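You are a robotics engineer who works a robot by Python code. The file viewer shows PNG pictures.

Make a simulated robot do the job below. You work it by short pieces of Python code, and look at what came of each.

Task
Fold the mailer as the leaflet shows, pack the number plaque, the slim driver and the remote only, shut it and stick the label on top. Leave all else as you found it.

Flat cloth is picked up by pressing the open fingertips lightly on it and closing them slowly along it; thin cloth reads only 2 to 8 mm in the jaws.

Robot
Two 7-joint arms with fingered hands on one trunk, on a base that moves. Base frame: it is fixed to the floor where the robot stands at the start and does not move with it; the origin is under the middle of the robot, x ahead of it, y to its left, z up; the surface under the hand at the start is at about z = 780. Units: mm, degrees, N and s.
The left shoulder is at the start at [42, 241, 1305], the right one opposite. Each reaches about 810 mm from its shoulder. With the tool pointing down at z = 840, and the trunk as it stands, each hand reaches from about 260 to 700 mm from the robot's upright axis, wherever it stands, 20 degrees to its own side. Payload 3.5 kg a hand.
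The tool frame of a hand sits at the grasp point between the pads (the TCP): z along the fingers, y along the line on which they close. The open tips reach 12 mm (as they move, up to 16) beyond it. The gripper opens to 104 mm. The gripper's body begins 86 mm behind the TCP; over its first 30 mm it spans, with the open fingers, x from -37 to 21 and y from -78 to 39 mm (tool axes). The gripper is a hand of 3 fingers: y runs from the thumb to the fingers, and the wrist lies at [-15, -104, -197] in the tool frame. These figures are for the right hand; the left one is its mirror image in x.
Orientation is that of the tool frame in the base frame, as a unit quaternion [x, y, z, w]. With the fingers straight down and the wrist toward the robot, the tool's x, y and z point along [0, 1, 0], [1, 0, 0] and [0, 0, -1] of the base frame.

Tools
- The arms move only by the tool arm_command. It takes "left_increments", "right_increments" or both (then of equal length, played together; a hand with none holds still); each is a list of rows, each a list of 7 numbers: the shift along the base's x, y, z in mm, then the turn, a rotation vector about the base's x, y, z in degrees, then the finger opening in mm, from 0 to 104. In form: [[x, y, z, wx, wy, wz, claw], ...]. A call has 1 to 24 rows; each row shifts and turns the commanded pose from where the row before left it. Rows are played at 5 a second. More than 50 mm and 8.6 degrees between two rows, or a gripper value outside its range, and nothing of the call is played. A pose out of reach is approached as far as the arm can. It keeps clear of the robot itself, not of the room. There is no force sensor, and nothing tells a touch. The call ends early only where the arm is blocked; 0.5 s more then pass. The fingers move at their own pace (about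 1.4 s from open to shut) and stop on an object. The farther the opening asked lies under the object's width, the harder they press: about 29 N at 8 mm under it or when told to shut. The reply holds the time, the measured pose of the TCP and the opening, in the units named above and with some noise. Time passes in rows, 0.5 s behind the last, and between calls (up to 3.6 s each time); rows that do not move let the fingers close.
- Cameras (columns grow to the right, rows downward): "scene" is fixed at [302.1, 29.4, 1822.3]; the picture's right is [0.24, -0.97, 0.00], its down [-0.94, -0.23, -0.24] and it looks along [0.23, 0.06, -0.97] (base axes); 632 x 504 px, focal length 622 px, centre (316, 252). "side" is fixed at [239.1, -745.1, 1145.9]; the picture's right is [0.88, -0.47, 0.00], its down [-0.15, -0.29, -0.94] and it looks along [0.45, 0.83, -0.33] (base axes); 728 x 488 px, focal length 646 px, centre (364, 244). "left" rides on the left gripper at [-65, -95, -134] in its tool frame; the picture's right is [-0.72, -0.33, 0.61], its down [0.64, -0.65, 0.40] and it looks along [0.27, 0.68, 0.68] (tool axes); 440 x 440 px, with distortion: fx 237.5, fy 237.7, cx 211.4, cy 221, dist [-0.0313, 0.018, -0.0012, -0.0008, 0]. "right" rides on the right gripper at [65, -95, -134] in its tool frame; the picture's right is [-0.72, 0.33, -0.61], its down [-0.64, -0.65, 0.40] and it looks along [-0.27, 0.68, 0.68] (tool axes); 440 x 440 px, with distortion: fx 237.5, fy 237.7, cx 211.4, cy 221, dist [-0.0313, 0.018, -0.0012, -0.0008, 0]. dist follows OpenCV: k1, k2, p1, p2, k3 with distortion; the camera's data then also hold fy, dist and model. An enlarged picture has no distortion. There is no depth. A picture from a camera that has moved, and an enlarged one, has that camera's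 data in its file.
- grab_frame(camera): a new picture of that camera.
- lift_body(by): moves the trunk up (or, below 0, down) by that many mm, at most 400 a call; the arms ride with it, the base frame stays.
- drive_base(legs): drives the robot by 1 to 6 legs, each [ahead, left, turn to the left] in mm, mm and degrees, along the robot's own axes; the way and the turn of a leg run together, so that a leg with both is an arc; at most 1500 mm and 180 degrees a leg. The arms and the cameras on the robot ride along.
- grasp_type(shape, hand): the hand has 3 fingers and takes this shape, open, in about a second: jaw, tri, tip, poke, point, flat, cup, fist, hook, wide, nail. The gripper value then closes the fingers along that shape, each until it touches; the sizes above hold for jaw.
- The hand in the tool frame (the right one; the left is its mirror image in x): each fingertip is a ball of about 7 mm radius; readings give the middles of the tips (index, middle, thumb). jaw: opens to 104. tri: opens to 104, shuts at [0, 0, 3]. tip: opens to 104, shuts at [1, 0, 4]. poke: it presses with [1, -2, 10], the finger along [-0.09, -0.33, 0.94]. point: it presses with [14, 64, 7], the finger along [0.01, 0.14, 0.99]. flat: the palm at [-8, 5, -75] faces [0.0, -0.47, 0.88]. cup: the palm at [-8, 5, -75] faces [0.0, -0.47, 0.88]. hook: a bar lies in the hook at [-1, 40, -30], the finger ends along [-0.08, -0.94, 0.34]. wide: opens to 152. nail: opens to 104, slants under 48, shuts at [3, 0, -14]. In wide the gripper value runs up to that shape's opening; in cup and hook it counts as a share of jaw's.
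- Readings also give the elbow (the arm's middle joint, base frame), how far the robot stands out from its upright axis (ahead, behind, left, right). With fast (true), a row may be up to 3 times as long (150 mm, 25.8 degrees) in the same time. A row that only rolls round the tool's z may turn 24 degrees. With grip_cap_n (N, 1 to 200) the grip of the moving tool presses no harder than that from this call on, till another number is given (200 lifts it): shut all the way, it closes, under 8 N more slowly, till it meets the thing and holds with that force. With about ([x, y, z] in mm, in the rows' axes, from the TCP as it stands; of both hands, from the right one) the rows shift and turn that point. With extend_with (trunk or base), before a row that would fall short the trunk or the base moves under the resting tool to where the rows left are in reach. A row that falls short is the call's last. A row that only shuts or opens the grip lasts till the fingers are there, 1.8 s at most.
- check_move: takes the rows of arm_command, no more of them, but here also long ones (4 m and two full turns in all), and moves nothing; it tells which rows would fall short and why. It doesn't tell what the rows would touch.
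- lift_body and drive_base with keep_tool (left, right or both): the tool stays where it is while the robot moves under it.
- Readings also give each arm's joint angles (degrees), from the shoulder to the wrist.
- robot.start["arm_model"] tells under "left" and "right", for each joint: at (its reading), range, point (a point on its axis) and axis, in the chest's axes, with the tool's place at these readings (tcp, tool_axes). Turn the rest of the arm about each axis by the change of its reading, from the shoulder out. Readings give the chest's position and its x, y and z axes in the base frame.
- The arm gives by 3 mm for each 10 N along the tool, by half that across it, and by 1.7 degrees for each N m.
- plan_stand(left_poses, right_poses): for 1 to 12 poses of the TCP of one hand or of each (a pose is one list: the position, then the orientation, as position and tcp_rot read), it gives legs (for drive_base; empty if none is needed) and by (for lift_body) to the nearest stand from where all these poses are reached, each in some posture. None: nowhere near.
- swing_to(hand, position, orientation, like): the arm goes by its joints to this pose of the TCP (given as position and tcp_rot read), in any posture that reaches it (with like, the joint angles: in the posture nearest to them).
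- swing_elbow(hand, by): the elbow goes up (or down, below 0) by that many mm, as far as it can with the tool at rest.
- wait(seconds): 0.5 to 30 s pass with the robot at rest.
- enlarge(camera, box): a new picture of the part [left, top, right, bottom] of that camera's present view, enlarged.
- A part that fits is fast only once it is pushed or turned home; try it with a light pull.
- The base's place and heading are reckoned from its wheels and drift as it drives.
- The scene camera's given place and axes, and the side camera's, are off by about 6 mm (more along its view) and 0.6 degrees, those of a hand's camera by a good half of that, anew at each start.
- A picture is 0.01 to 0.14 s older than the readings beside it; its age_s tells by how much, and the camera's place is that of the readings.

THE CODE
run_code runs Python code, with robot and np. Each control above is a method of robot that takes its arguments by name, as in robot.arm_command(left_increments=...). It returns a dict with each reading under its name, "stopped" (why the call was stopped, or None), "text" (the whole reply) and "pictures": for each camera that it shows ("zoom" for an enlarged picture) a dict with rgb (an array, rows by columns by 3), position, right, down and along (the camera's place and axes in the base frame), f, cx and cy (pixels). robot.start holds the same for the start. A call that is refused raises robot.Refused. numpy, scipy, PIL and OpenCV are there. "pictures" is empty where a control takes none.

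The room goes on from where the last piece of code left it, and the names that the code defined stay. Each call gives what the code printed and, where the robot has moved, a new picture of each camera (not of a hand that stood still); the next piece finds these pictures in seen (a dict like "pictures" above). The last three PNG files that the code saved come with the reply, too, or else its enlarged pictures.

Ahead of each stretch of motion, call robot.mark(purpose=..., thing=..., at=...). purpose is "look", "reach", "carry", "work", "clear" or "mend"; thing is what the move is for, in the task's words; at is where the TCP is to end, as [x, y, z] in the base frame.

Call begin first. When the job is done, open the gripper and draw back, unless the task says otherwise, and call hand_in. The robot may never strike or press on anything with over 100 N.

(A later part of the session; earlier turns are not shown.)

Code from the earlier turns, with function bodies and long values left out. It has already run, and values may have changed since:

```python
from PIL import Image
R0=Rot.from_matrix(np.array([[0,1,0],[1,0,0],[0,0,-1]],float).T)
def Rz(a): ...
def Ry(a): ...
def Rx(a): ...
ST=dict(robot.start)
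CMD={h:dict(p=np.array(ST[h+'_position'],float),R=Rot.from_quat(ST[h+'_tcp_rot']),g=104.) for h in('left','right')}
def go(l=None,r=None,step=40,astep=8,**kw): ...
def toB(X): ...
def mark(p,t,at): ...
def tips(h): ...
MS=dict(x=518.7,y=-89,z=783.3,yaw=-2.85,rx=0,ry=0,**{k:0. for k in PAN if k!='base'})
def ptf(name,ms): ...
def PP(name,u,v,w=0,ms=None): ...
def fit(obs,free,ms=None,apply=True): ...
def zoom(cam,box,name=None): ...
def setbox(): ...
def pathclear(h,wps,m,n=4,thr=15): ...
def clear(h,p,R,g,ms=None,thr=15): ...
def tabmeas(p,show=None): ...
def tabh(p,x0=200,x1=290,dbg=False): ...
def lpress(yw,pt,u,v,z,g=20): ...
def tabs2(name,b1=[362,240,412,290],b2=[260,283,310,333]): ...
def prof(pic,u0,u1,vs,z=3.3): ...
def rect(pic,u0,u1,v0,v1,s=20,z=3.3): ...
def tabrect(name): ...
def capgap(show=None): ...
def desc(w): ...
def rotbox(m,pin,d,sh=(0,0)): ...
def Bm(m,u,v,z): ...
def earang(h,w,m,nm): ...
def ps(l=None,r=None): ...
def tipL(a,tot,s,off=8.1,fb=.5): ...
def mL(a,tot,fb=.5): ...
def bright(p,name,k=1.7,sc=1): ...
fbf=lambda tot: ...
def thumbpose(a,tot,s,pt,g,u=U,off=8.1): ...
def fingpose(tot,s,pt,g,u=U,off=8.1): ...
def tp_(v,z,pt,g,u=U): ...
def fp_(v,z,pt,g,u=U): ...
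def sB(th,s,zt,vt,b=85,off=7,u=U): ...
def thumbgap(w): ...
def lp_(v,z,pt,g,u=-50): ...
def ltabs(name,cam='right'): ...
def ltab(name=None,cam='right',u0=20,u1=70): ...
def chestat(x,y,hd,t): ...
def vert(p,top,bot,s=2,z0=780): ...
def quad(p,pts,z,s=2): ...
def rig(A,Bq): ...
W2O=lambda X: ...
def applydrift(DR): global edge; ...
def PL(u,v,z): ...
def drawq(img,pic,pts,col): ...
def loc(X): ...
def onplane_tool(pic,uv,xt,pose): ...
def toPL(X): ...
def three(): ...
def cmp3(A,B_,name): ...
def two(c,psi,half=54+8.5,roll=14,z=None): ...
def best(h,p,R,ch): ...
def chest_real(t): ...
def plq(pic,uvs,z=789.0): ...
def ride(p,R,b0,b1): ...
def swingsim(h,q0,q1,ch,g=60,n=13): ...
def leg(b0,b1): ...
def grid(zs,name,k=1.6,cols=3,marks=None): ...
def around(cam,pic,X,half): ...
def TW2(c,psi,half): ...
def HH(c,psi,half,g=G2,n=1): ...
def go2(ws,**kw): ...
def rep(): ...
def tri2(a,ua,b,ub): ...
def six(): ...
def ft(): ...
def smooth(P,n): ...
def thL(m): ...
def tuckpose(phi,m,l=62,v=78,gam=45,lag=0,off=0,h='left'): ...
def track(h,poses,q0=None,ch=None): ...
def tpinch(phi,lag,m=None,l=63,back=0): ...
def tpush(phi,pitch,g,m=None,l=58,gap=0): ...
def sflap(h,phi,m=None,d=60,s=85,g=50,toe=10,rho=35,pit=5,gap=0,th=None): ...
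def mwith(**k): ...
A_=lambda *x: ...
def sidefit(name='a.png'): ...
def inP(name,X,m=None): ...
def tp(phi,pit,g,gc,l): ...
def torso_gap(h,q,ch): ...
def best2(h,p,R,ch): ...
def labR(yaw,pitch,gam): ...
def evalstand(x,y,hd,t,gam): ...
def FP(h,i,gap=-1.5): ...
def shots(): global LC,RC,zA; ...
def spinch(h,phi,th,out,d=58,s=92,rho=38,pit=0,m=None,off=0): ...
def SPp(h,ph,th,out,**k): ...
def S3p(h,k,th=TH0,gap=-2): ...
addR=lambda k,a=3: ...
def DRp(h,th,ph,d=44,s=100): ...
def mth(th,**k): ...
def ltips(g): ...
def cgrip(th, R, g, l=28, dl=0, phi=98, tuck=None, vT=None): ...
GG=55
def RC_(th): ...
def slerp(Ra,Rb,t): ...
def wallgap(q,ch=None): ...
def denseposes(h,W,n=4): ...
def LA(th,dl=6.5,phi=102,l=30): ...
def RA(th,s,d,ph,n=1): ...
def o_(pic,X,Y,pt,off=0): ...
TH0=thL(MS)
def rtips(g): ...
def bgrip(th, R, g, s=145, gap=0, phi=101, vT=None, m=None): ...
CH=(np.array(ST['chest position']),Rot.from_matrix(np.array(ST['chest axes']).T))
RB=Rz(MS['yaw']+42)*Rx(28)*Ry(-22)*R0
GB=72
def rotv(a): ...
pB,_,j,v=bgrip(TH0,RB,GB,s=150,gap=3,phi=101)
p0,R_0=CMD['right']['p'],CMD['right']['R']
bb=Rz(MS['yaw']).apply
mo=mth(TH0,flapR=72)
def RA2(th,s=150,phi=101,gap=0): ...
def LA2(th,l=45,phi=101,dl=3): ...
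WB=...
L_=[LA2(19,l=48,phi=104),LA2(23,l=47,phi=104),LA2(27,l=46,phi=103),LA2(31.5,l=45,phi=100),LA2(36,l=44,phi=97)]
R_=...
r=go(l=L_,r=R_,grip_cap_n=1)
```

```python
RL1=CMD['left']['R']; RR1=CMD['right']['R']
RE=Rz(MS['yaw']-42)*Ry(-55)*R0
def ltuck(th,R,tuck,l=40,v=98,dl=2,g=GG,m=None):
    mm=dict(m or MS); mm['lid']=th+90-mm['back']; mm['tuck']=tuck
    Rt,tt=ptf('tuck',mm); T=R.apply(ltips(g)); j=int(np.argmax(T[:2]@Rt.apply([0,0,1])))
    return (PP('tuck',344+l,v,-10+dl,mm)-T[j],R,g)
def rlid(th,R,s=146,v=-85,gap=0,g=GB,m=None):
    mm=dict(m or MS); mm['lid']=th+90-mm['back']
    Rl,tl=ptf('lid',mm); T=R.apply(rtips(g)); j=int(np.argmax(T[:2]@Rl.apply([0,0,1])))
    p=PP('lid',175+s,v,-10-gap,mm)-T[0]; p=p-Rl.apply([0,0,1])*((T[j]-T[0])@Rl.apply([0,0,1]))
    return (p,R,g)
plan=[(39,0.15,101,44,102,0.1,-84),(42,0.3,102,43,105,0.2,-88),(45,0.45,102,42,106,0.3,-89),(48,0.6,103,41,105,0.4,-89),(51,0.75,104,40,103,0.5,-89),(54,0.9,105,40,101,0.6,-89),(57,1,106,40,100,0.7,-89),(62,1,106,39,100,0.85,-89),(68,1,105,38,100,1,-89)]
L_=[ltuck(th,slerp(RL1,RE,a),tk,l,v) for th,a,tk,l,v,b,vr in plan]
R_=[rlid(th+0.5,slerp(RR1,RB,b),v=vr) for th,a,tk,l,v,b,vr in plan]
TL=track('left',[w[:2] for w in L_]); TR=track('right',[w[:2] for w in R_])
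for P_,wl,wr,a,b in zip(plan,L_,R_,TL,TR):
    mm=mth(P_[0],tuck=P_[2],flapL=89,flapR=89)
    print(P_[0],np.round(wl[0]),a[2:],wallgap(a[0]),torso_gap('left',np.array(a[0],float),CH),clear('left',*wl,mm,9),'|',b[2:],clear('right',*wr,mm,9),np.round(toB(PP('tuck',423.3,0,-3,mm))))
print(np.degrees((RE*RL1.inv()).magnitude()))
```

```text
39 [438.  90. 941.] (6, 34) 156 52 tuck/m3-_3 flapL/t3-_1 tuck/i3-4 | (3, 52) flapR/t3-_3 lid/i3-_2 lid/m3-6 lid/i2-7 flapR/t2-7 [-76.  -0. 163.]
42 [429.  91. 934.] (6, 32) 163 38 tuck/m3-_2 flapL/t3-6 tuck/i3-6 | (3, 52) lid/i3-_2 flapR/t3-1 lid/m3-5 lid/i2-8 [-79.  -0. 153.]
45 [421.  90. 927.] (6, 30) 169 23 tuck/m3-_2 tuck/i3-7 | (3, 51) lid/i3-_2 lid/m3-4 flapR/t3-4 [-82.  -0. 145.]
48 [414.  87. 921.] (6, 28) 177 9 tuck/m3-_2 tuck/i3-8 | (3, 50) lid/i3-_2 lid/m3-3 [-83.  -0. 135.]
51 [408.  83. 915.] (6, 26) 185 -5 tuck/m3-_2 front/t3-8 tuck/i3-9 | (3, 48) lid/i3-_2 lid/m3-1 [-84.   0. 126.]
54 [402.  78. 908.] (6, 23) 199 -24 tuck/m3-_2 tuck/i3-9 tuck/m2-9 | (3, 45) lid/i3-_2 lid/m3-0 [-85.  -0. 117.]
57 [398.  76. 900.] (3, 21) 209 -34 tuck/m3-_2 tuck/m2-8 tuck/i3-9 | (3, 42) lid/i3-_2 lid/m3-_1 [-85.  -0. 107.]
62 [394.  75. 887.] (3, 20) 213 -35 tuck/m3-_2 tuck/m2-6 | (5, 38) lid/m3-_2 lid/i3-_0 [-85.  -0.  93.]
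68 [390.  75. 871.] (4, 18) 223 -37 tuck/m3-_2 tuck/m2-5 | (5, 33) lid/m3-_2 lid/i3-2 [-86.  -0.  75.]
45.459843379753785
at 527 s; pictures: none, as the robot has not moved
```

```python
plan=[(39,0.15,101,44,101,0.1,-86),(42,0.3,102,43,102,0.2,-89),(45,0.45,102,42,101,0.3,-90),(48,0.6,103,41,100,0.4,-90),(51,0.75,104,40,99,0.5,-90),(54,0.9,105,40,98,0.6,-90),(57,1,106,40,98,0.7,-90),(62,1,106,39,98,0.85,-90),(68,1,105,38,98,1,-90)]
for yw,pt,rl in((-60,45,0),(-60,52,0),(-68,45,-8),(-70,50,-12)):
    RE=Rz(MS['yaw']+yw)*Rx(rl)*Ry(-pt)*R0
    L_=[ltuck(th,slerp(RL1,RE,a),tk,l,v) for th,a,tk,l,v,b,vr in plan]
    TL=track('left',[w[:2] for w in L_]); print(yw,pt,rl,round(np.degrees((RE*RL1.inv()).magnitude())))
    for P_,wl,a in zip(plan,L_,TL):
        mm=mth(P_[0],tuck=P_[2],flapL=89,flapR=89)
        print('  ',P_[0],np.round(wl[0]),a[2:],wallgap(a[0]),torso_gap('left',np.array(a[0],float),CH),clear('left',*wl,mm,12))
```

```text
-60 45 0 41
   39 [438.  90. 941.] (6, 35) 152 56 tuck/m3-_3 flapL/t3-_0 tuck/i3-4 tuck/m2-12
   42 [430.  91. 935.] (6, 36) 146 57 tuck/m3-_2 flapL/t3-5 tuck/i3-6 tuck/m2-11
   45 [422.  90. 929.] (6, 37) 139 54 tuck/m3-_2 tuck/i3-8 flapL/t3-9 tuck/m2-11
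   48 [415.  88. 924.] (7, 39) 128 55 tuck/m3-_2 tuck/i3-9 tuck/m2-10
   51 [409.  87. 918.] (8, 41) 118 52 tuck/m3-_2 tuck/m2-8 tuck/i3-11
   54 [403.  85. 912.] (10, 41) 109 50 tuck/m3-_2 tuck/m2-6 tuck/i3-11
   57 [399.  85. 905.] (8, 39) 101 49 tuck/m3-_2 tuck/m2-5 tuck/i3-12
   62 [395.  84. 891.] (5, 42) 110 44 tuck/m3-_2 tuck/m2-3
   68 [391.  84. 875.] (6, 41) 118 42 tuck/m3-_2 tuck/m2-2 tuck/m1-10 lid/m2+12
-60 52 0 37
   39 [438.  89. 941.] (4, 35) 152 57 tuck/m3-_3 flapL/t3-_1 tuck/i3-4 tuck/m2-12
   42 [431.  90. 934.] (5, 35) 150 54 tuck/m3-_2 flapL/t3-3 tuck/i3-6 tuck/m2-11
   45 [423.  88. 928.] (5, 35) 149 47 tuck/m3-_2 flapL/t3-8 tuck/i3-8 tuck/m2-11
   48 [417.  87. 922.] (5, 36) 143 48 tuck/m3-_2 tuck/i3-9 tuck/m2-10 stripL/t3-11 flapL/t3-12
   51 [411.  85. 916.] (5, 36) 142 42 tuck/m3-_2 front/t3-8 stripL/t3-8 tuck/m2-8 sideL/t3+9 tuck/i3-11
   54 [405.  83. 909.] (5, 37) 136 37 tuck/m3-_2 tuck/m2-7 front/t3-7 sideL/t3+10 tuck/i3-11 earFL/t3+12
   57 [400.  82. 902.] (3, 37) 136 32 tuck/m3-_2 tuck/m2-5 front/t3-10 tuck/i3-12
   62 [396.  82. 888.] (3, 36) 140 32 tuck/m3-_2 tuck/m2-4
   68 [392.  82. 872.] (4, 34) 150 28 tuck/m3-_2 tuck/m2-3
-68 45 -8 44
   39 [438.  90. 941.] (7, 36) 148 61 tuck/m3-_3 flapL/t3-_1 tuck/i3-5 tuck/m2-12
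   42 [430.  91. 935.] (7, 37) 142 63 tuck/m3-_2 flapL/t3-5 tuck/i3-7 tuck/m2-11
   45 [422.  90. 930.] (8, 39) 132 65 tuck/m3-_2 tuck/i3-9 flapL/t3-9 tuck/m2-10
   48 [415.  89. 924.] (8, 41) 121 68 tuck/m3-_2 tuck/m2-8 tuck/i3-11
   51 [409.  88. 919.] (9, 44) 107 76 tuck/m3-_2 tuck/m2-6
   54 [403.  87. 913.] (10, 45) 99 76 tuck/m3-_2 tuck/m2-4
   57 [399.  87. 906.] (7, 44) 91 70 tuck/m3-_2 tuck/m2-2 tuck/m1-9 lid/m1+12 lid/m2+12
   62 [395.  86. 893.] (4, 46) 99 71 tuck/m3-_2 tuck/m2-0 tuck/m1-6 lid/m1+8 lid/m2+8
   68 [390.  86. 877.] (5, 45) 103 70 tuck/m3-_2 tuck/m2-_1 tuck/m1-3 lid/m1+5 lid/m2+5 flapL/m1+12 flapL/m2+12
-70 50 -12 45
   39 [438.  89. 941.] (7, 36) 148 61 tuck/m3-_3 flapL/t3-_1 tuck/i3-5 tuck/m2-11
   42 [430.  90. 935.] (7, 37) 142 64 tuck/m3-_3 flapL/t3-4 tuck/i3-7 tuck/m2-11
   45 [422.  89. 929.] (7, 38) 137 65 tuck/m3-_2 flapL/t3-9 tuck/i3-9 tuck/m2-9
   48 [415.  88. 923.] (7, 40) 127 69 tuck/m3-_2 tuck/m2-8 tuck/i3-11
   51 [409.  86. 918.] (8, 41) 122 68 tuck/m3-_2 tuck/m2-5 front/t3-12
   54 [403.  85. 912.] (8, 43) 113 74 tuck/m3-_2 tuck/m2-3
   57 [398.  85. 905.] (5, 44) 109 75 tuck/m3-_2 tuck/m2-1 tuck/m1-8 lid/m1+10 lid/m2+10
   62 [394.  84. 892.] (3, 43) 113 70 tuck/m3-_2 tuck/m2-_1 tuck/m1-5 lid/m1+6 lid/m2+7
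   68 [390.  84. 876.] (4, 41) 122 65 tuck/m3-_2 tuck/m2-_2 tuck/m1-3 lid/m1+3 lid/m2+4 flapL/m1-9 flapL/m2+10
at 527 s; pictures: none, as the robot has not moved
```

```python
RE=Rz(MS['yaw']-58)*Ry(-48)*R0
L_=[ltuck(th,slerp(RL1,RE,a),tk,l,v) for th,a,tk,l,v,b,vr in plan]
R_=[rlid(th+0.5,slerp(RR1,RB,b),v=vr) for th,a,tk,l,v,b,vr in plan]
print([clear('left',*w,mth(P_[0],tuck=P_[2],flapL=89),10) for P_,w in zip(plan,L_)])
mark('work','mailer lid and tuck flap',R_[6][0])
r=go(l=L_[:7],r=R_[:7],astep=8.5,grip_cap_n=1); print(r['left_elbow'],r['stands out'])
MS['lid']=57+90-MS['back']; MS['flapL']=89; MS['flapR']=89; MS['tuck']=106
shots(); zs=sidefit('c.png')
print([inP('tuck',t) for t in tips('left')],[inP('lid',t) for t in tips('right')])
```

```text
['tuck/m3-_3 flapL/t3-_1 tuck/i3-4', 'tuck/m3-_2 flapL/t3-4 tuck/i3-6', 'tuck/m3-_2 tuck/i3-8 flapL/t3-9', 'tuck/m3-_2 tuck/i3-9 tuck/m2-10', 'tuck/m3-_2 tuck/m2-8', 'tuck/m3-_2 tuck/m2-7', 'tuck/m3-_2 tuck/m2-5', 'tuck/m3-_2 tuck/m2-4', 'tuck/m3-_2 tuck/m2-2']
left t 528.6 [397.   83.  904.5] err [-1.89  0.25  1.16] rot [ 0.11 -0.19  0.01] g 54.0 q [ -12   20  -23  103  109  -25 -101]
right t 528.6 [ 454.7 -145.4  940.9] err [ 0.21 -0.22  2.1 ] rot [ 0.38  0.29 -0.21] g 74.3 q [  64   62 -105   94   17   23   66]
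[43.6, 391.8, 1032.5] [488.0, 240.0, 399.0, 561.0]
[array([388.5,  90. , -23.8]), array([383.6,  98.7, -10.5]), array([441.7, 133. , -28.1])] [array([321.7, -90.6, -11. ]), array([ 309.2, -102.4,  -11.3]), array([ 352.5, -137.1,   56.8])]
at 529 s; pictures: scene, right, left, side, a.png, b.png, c.png
```

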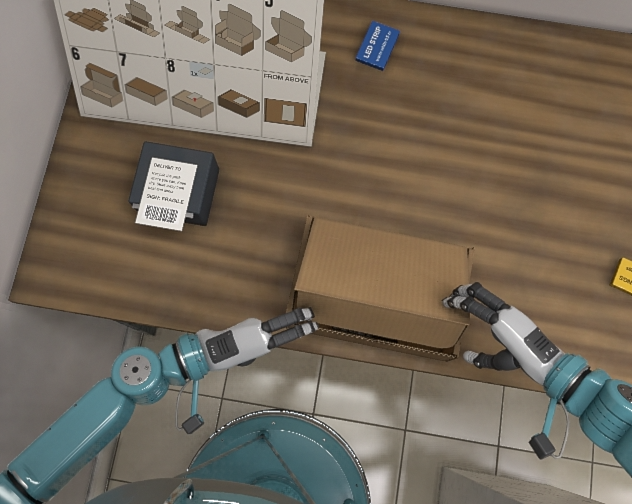

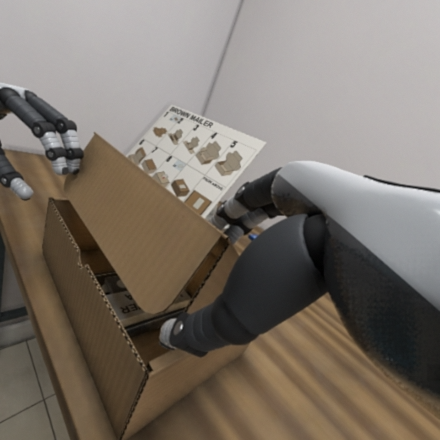

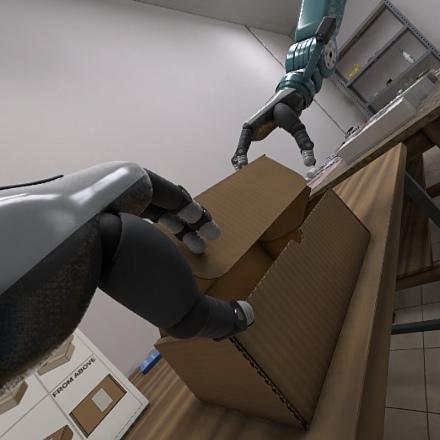

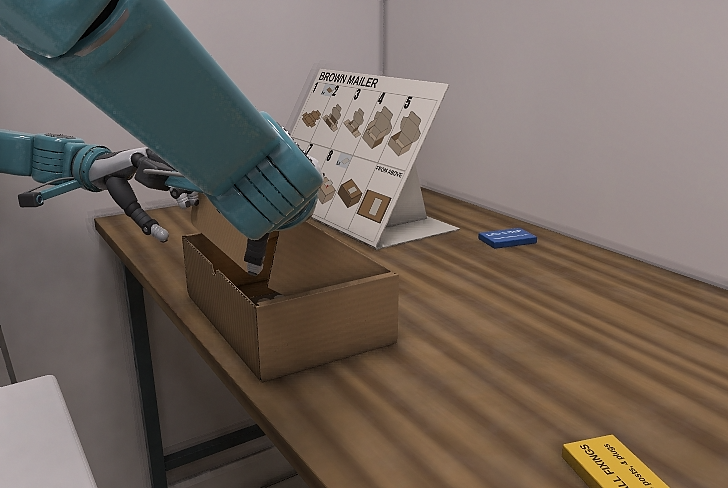

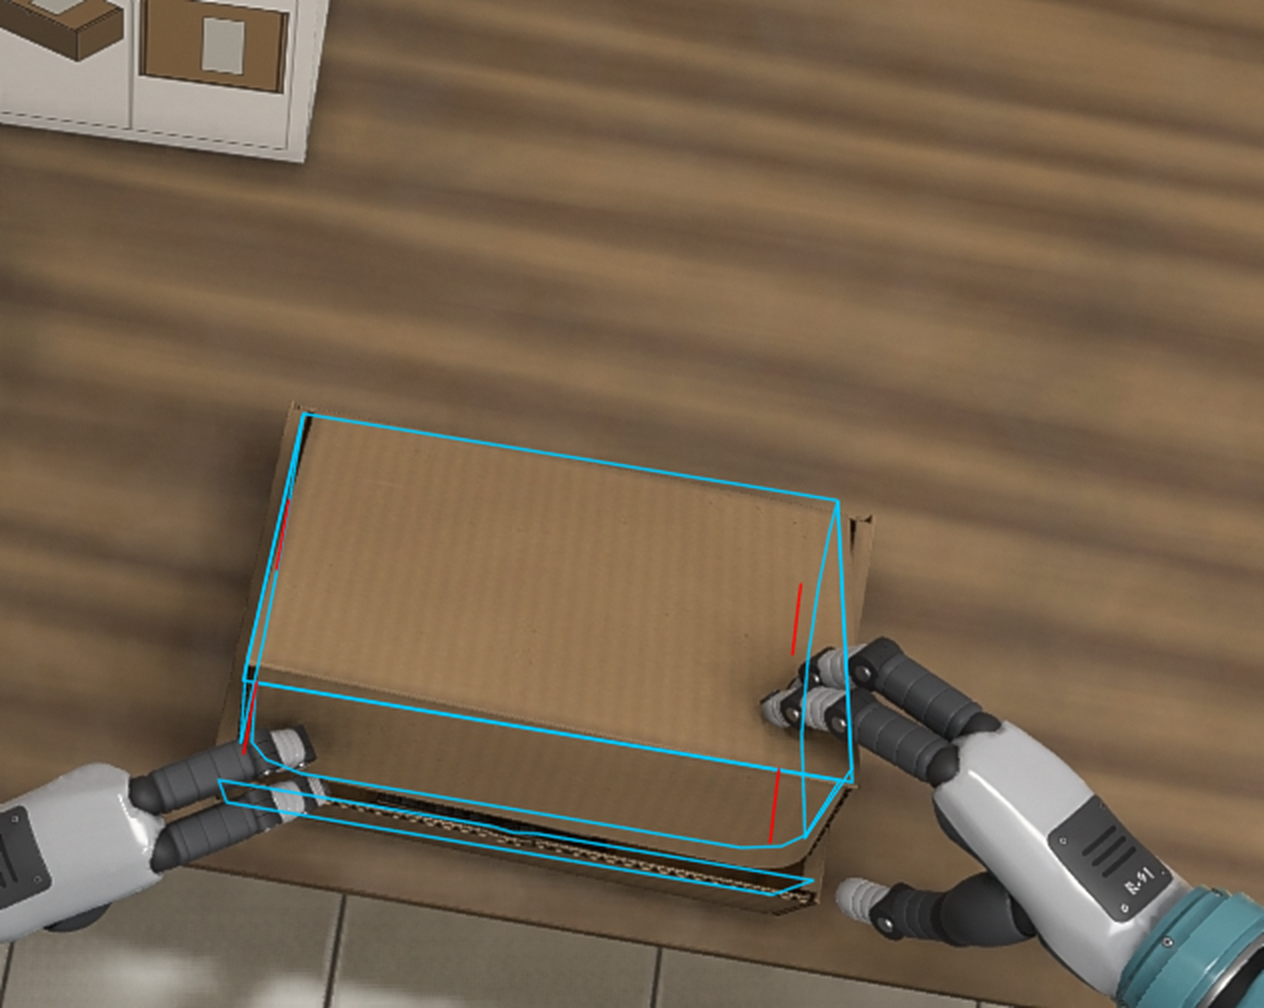

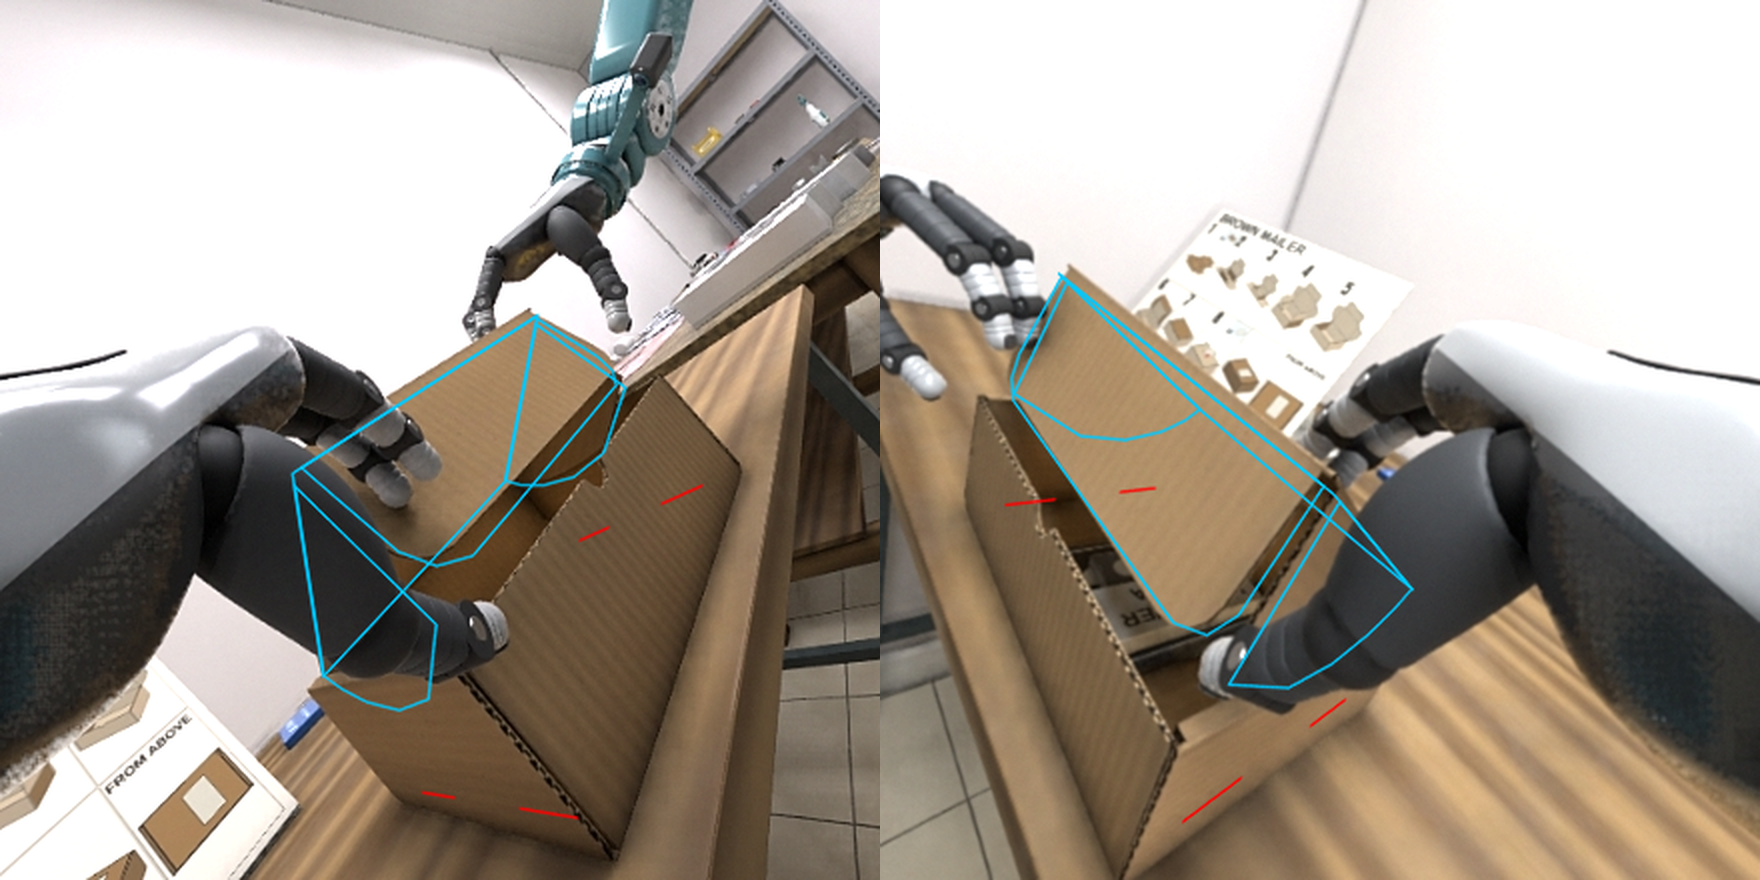

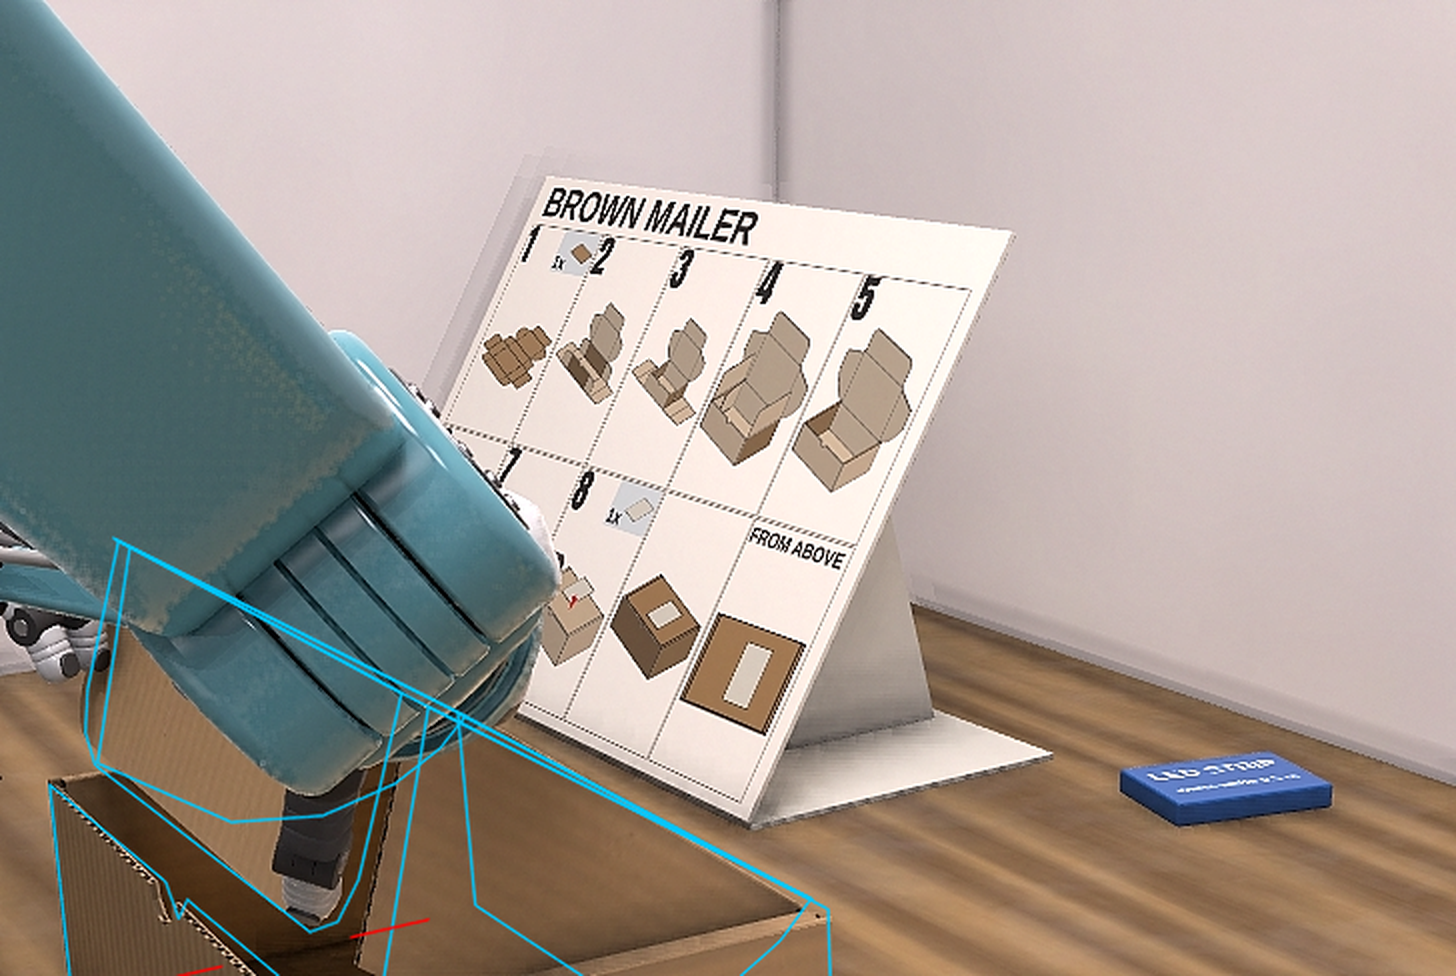

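```python
zr=zoom('right',[10,110,270,370]); zl=zoom('left',[150,130,410,390]); zs=zoom('side',[160,170,420,400])
I=Image.new('RGB',(1760,880))
for i,P in enumerate((zl,zr)): I.paste(Image.fromarray(np.clip(P['rgb']*(2.0,1.6)[i],0,255).astype('uint8')).resize((880,880),Image.LANCZOS),(880*i,0))
I.save('b.png')
Image.fromarray(np.clip(zs['rgb']*1.6,0,255).astype('uint8')).resize((1456,976),Image.LANCZOS).save('a.png')
```

```text
at 529 s; pictures: b.png, a.png
```

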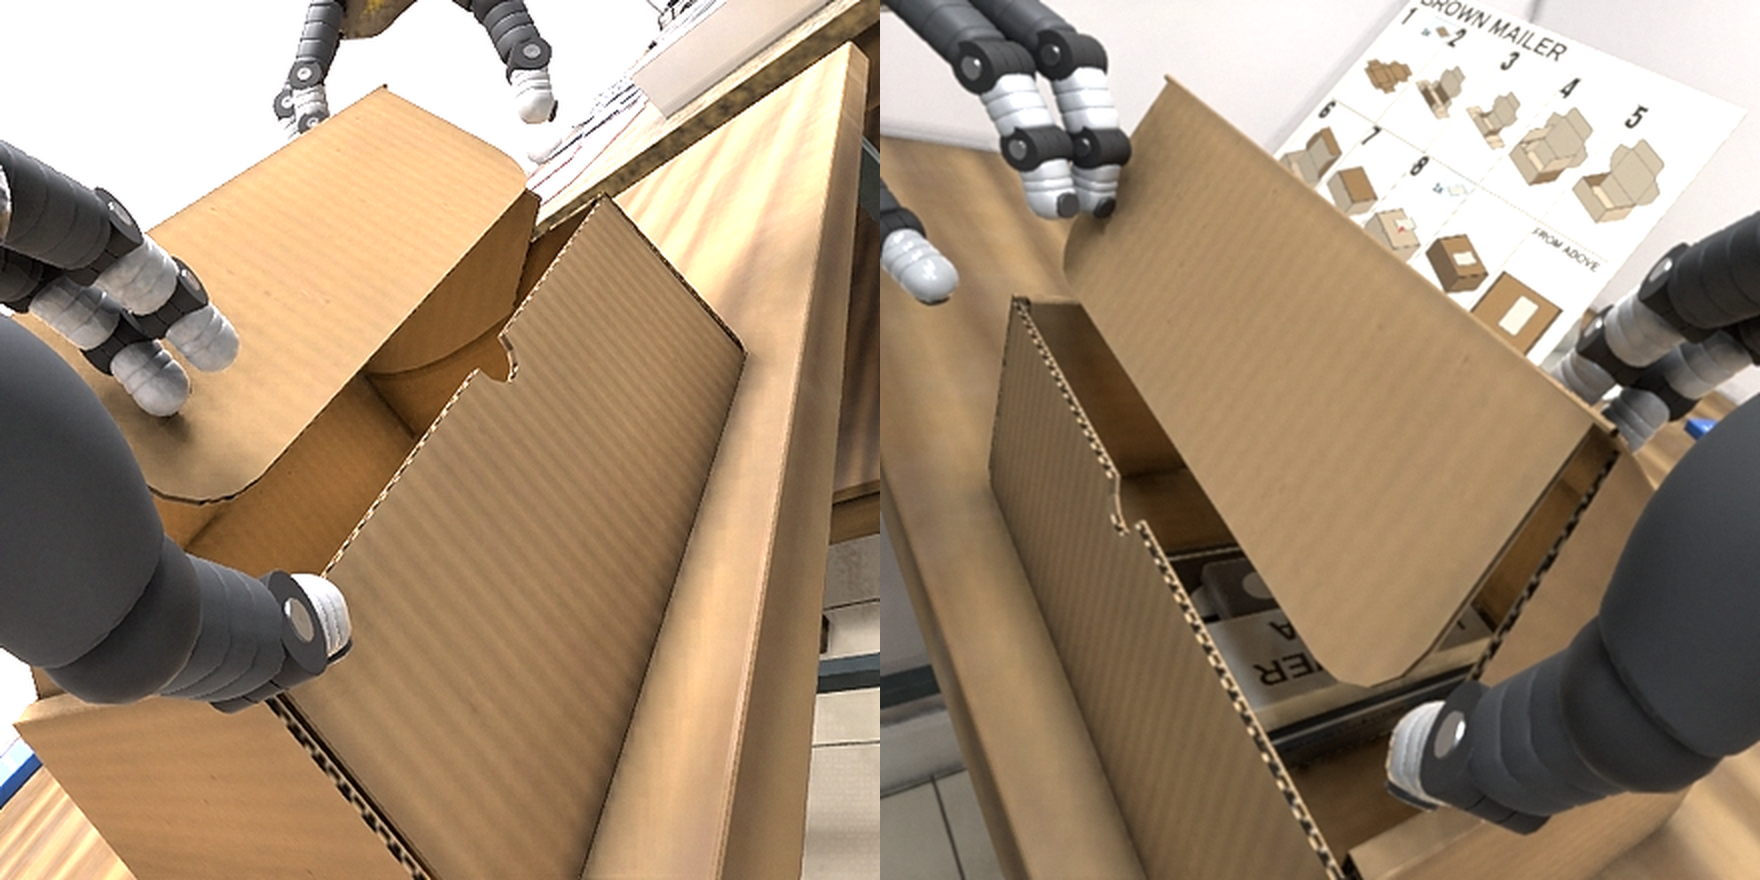

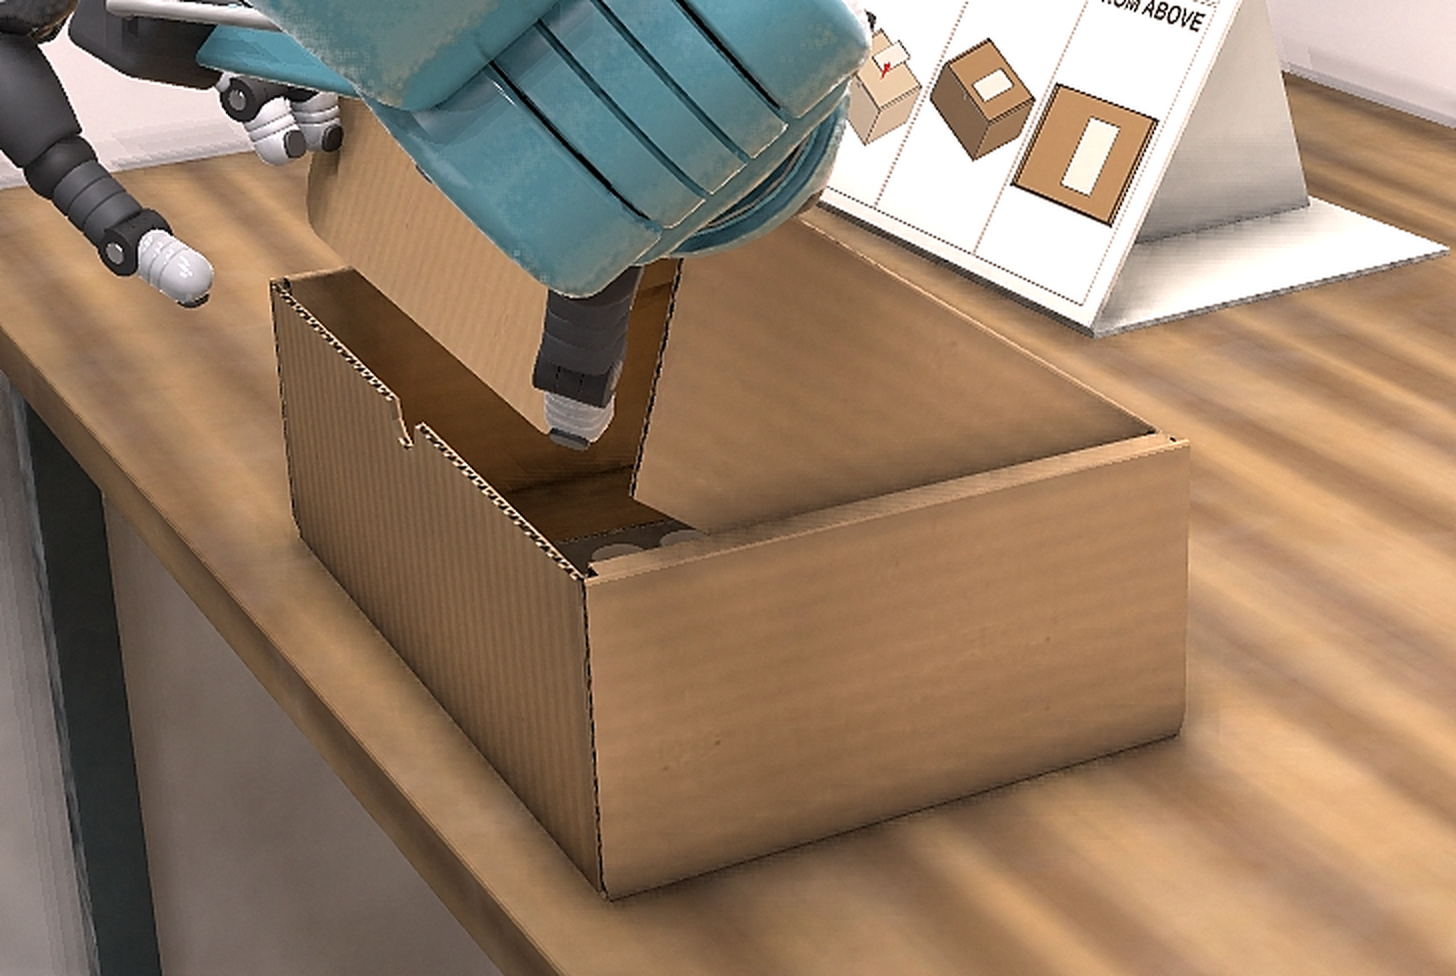

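```python
ob=[o_(zl,527,183,('tuck',423.3,-95.5,-3)),o_(zl,258,480,('tuck',423.3,95.5,-3)),o_(zl,386,87,('lid',344,-122.5,-3)),o_(zl,603,195,('front',-174.7,-131,-3)),o_(zl,746,352,('front',-88,-131,-3)),o_(zl,480,368,('front',-174.7,10,-3)),
o_(zr,1167,75,('lid',344,122.5,-3),880),o_(zr,1618,430,('lid',344,-122.5,-3),880),o_(zr,1333,675,('tuck',423.3,-95.5,-3),880),o_(zr,1066,280,('tuck',423.3,95.5,-3),880),o_(zr,1014,298,('front',-174.7,131,-3),880),o_(zr,1123,530,('front',-164.7,0,-1.5),880),
o_(zs,272,283,('front',-174.7,131,-3)),o_(zs,583,580,('front',-174.7,-131,-3)),o_(zs,407,445,('front',-164.7,0,-1.5)),o_(zs,316,235,('tuck',423.3,95.5,-3)),o_(zs,635,497,('flapR',309,-200.7,-1.5)),o_(zs,603,893,('front',-88,-131,-3))]
m=fit(ob,['x','y','yaw','lid','tuck','back','front'],apply=False); print(thL(m))
MS.update(m); setbox()
print('front inner top',toB(PP('front',-174.7,0,0)))
for th in(thL(m),58,61,64,67,70):
    print(round(th,1),toB(PP('tuck',423.3,0,-3,mth(th))))
print([inP('tuck',t) for t in tips('left')],[inP('lid',t) for t in tips('right')])
# direct stereo of the edges
for nm,a,b in(('tuckR',(527,183),(1333-880,675)),('tuckL',(258,480),(1066-880,280))):
    X,e,_=tri2(zl,(a[0]/2,a[1]/2),zr,(b[0]/2,b[1]/2)); print(nm,toB(X),e)
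```

```text
{'x': 507.7, 'y': -23.9, 'yaw': 3.0, 'lid': 50.4, 'tuck': 106.3, 'back': 94.3, 'front': 89.8} res mm [3.03 3.38 2.57 1.8  2.7  2.35 1.46 1.47 5.07 1.68 0.47 3.48 1.51 1.46
 2.01 1.02 1.54 2.09]
54.72370730887718
front inner top [-88.34   0.    90.  ]
54.7 [-85.12   0.   113.65]
58 [-86.19   0.   104.09]
61 [-86.7    0.    95.29]
64 [-86.74   0.    86.48]
67 [-86.32   0.    77.68]
70 [-85.44   0.    68.92]
[array([395.6,  88.1, -23.9]), array([390.4,  97.1, -10.9]), array([449.3, 130.5, -27.4])] [array([318.1, -90.9,  -8. ]), array([ 305.4, -102.4,   -9. ]), array([ 345.2, -139. ,   60.2])]
tuckR [ -84.77 -100.82  114.92] 2.4
tuckL [-84.81  98.65 114.22] 1.7
at 529 s; pictures: none, as the robot has not moved
```

```python
pl2=[(55.5,109,45,0.72),(58,110.5,44,0.8),(61,110.5,43,0.87),(64.5,110,42,0.94),(69,107,40,1)]
L_=[ltuck(th,RE,tk,l,97,dl=1.3) for th,tk,l,b in pl2]
R_=[rlid(th,slerp(RR1,RB,b),s=143,v=-90,gap=-3) for th,tk,l,b in pl2]
print(CMD['left']['p'],[np.round(w[0],1) for w in L_]); print(CMD['right']['p'],[np.round(w[0],1) for w in R_])
print(clear('left',*L_[-1],mth(69,tuck=107),12),'|',clear('right',*R_[-1],mth(69,tuck=107),12))
mark('work','mailer lid and tuck flap',R_[-1][0])
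r=go(l=L_,r=R_,grip_cap_n=1); print(r['left_elbow'],r['stands out'])
MS['lid']=69+90-MS['back']; MS['tuck']=107
shots()
print([inP('tuck',t) for t in tips('left')],[inP('lid',t) for t in tips('right')])
```

```text
[398.89  82.75 903.34] [array([400.3,  83.4, 901.8]), array([399.4,  83.3, 895.3]), array([397.2,  83.2, 887.8]), array([394.8,  83.1, 878.9]), array([390.7,  82.9, 868.4])]
[ 454.49 -145.18  938.8 ] [array([ 453.3, -144.9,  938.9]), array([ 449. , -145.1,  935. ]), array([ 444.9, -145.4,  930.8]), array([ 440.4, -145.6,  925.4]), array([ 435.4, -145.9,  917.6])]
tuck/m3-_1 tuck/m2-2 tuck/m1-11 | lid/m3-_3 lid/i3-0
left t 530.2 [391.1  82.4 870.3] err [ 0.35 -0.47  1.94] rot [ 0.11 -0.19  0.01] g 54.0 q [ -14   14  -19   95  113  -32 -112]
right t 530.2 [ 434.8 -145.8  918.4] err [-0.58  0.09  0.83] rot [ 0.38 -0.22 -0.23] g 74.9 q [  67   60 -112   93   15   23   74]
[33.3, 363.1, 1024.0] [476.0, 240.0, 368.0, 559.0]
[array([383.9,  87.8, -22.7]), array([381.1,  96.6,  -8.5]), array([434.9, 130.2, -40. ])] [array([319.9, -90.5, -11. ]), array([304.3, -99.1,  -9.5]), array([ 369.6, -138.5,   40.9])]
at 530 s; pictures: scene, right, left, side, a.png, b.png
```

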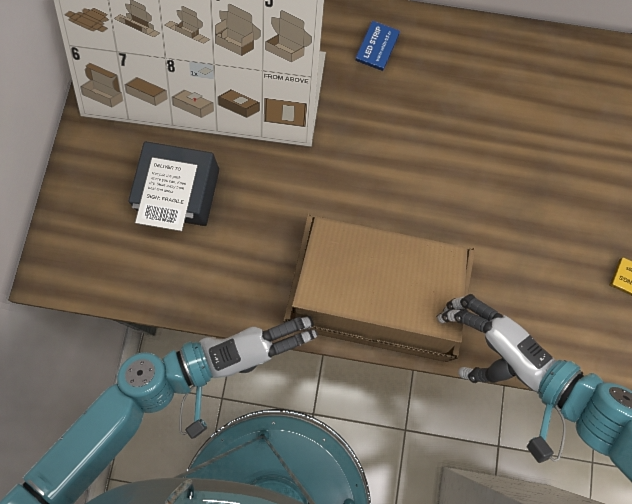

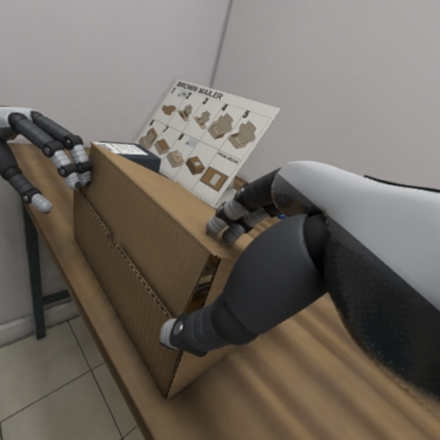

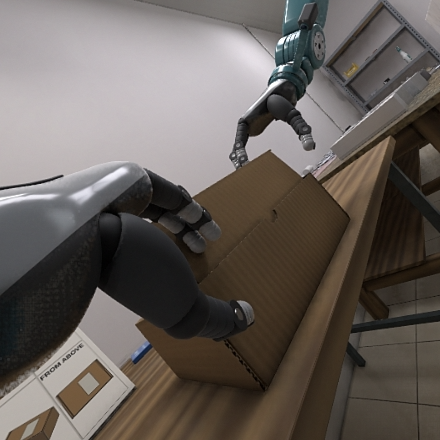

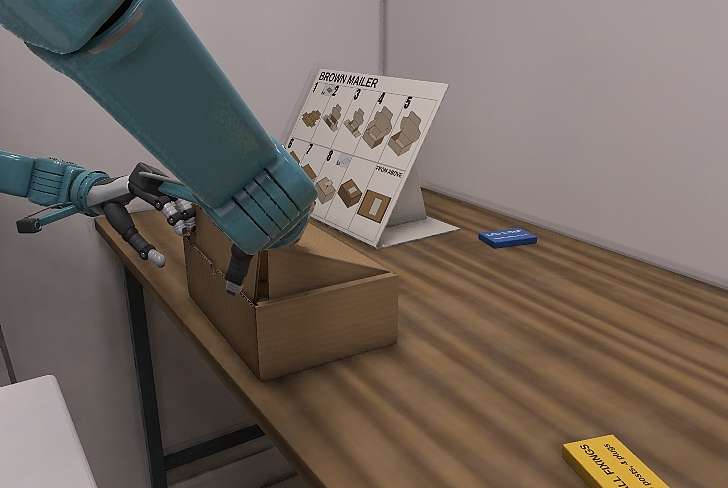

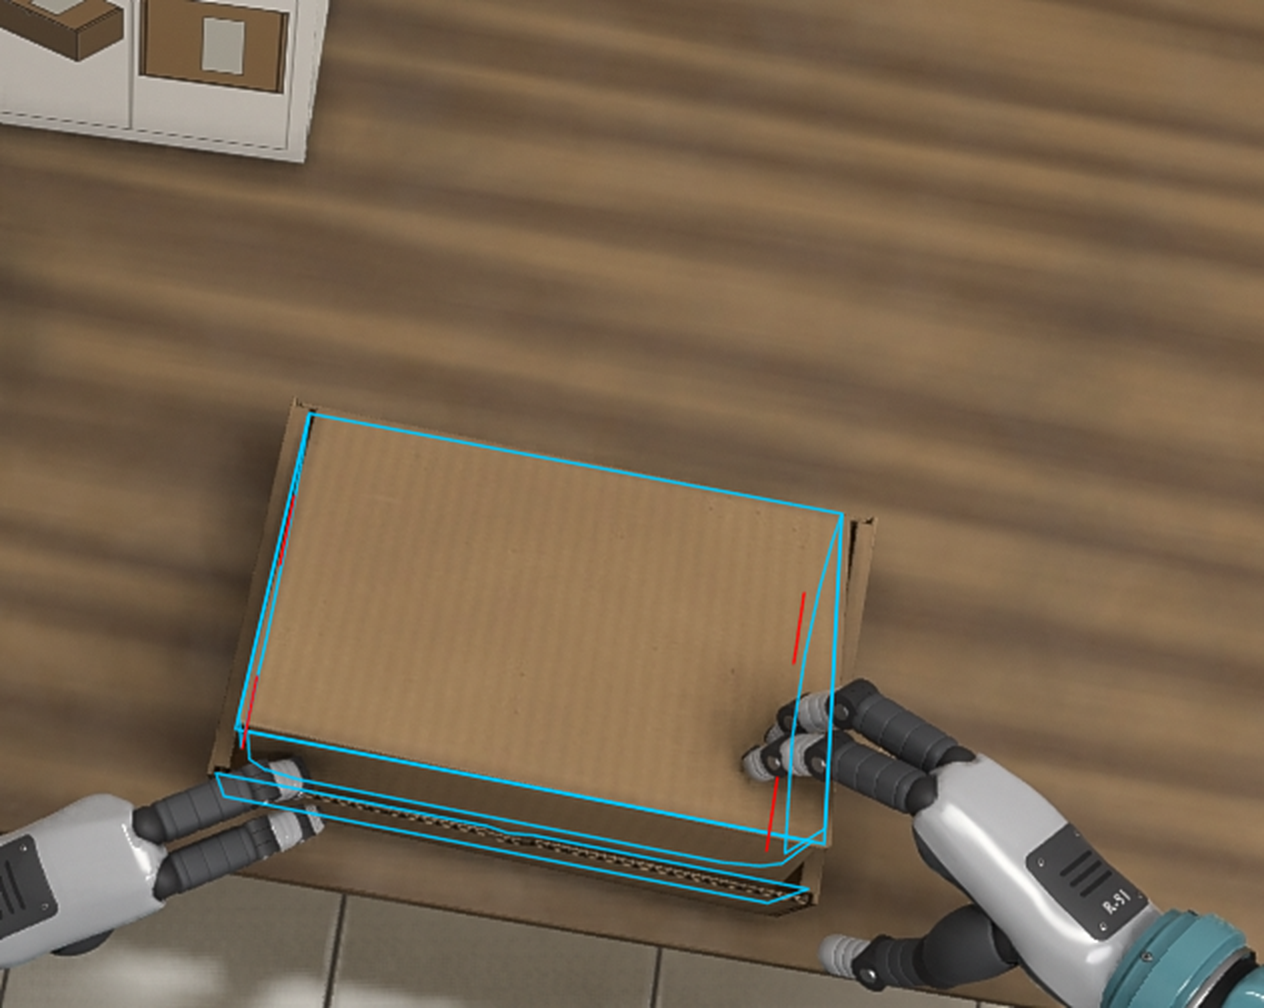

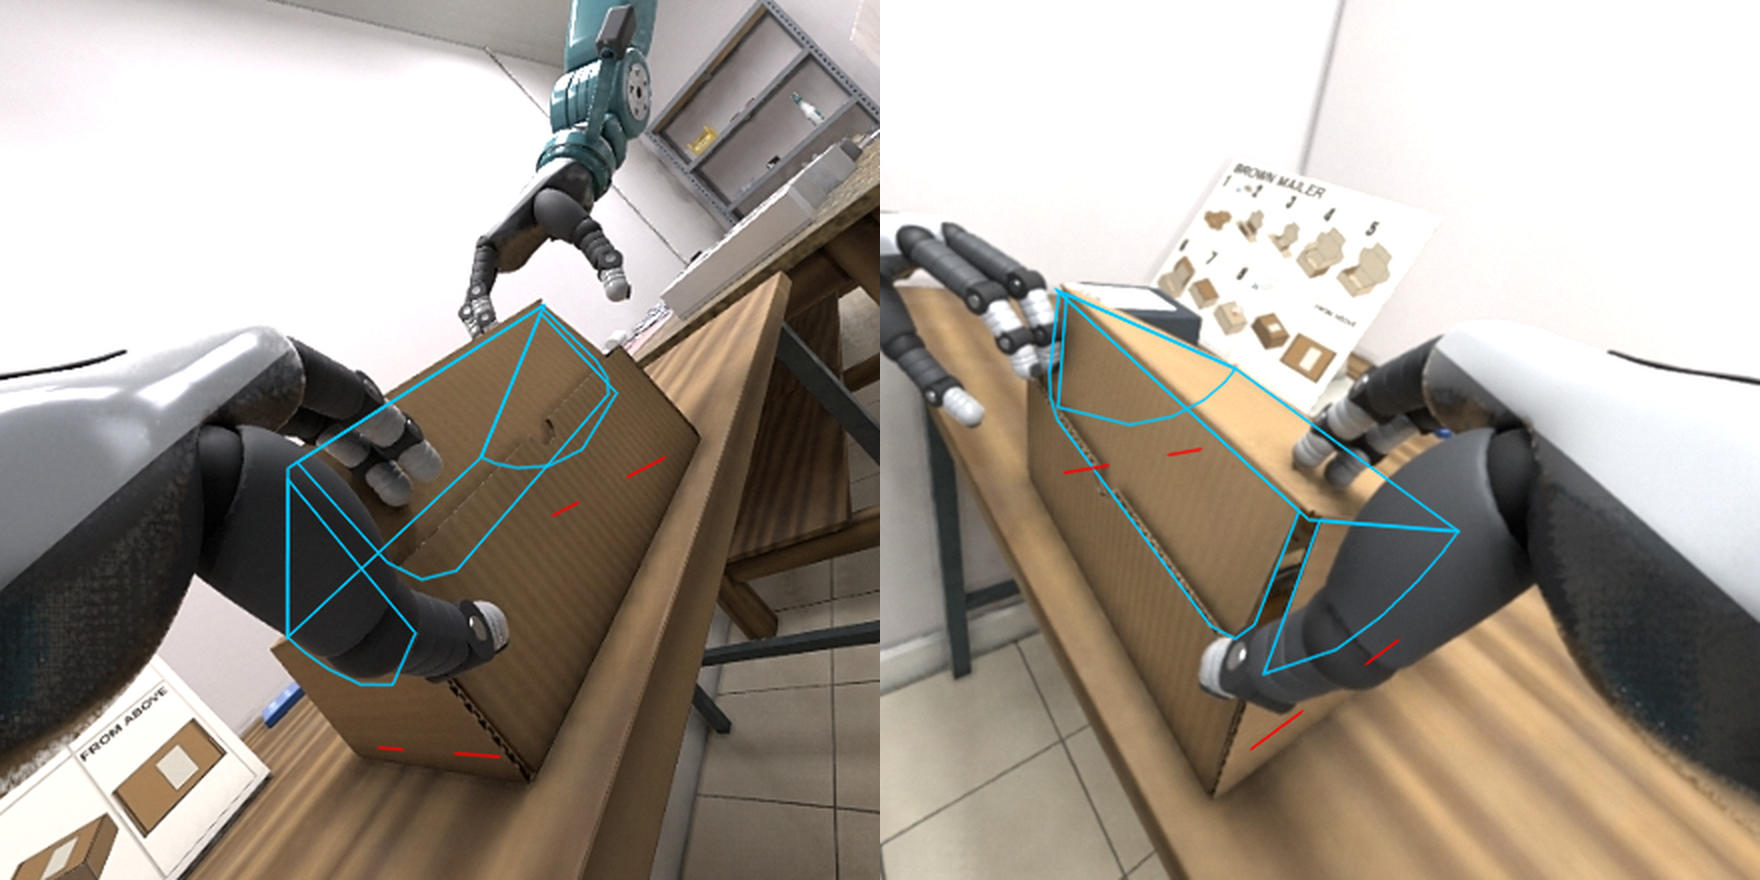

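```python
R_=[rlid(th,RB,s=s,v=-88,gap=-3) for th,s in((72,144),(76,145),(80,146),(84,147),(87,148),(89.5,148),(91,148))]
R_.append((R_[-1][0],RB,GB,3))
pl=CMD['left']['p']
L_=[(pl+A_(-14,6,4),RE,GG),(pl+A_(-26,40,12),RE,GG,3)]
print(clear('right',*R_[-2],mth(91,tuck=95),14)); print([ (wallgap(r[0]),torso_gap('left',np.array(r[0],float),CH)) for r in track('left',[w[:2] for w in L_])])
mark('work','mailer lid',R_[-1][0])
r=go(l=L_,r=R_,grip_cap_n=1); print(r['left_elbow'],r['stands out'])
MS['back']=91; MS['lid']=90+90-MS['back']; MS['tuck']=92
shots()
print([toB(t) for t in tips('right')])
```

```text
lid/m3-_3 lid/i3-5 lid/m2-12 innerR/m3-12
[(128, 33), (109, 49)]
left t 532.3 [363.5 122.3 882. ] err [-1.25 -0.57  1.64] rot [ 0.11 -0.19  0.01] g 54.4 q [ -21   18  -14  102  116  -35 -112]
right t 532.3 [ 416.7 -144.2  870.1] err [-0.01  0.65  1.23] rot [ 0.5  -0.29 -0.15] g 74.7 q [  56   57 -106   87   18   26   66]
[3.2, 393.4, 1041.0] [456.0, 240.0, 392.0, 547.0]
[array([-67.87, -87.96, 104.  ]), array([-54.98, -97.43,  97.4 ]), array([-132.74, -136.  ,   73.19])]
at 532 s; pictures: scene, right, left, side, a.png, b.png
```

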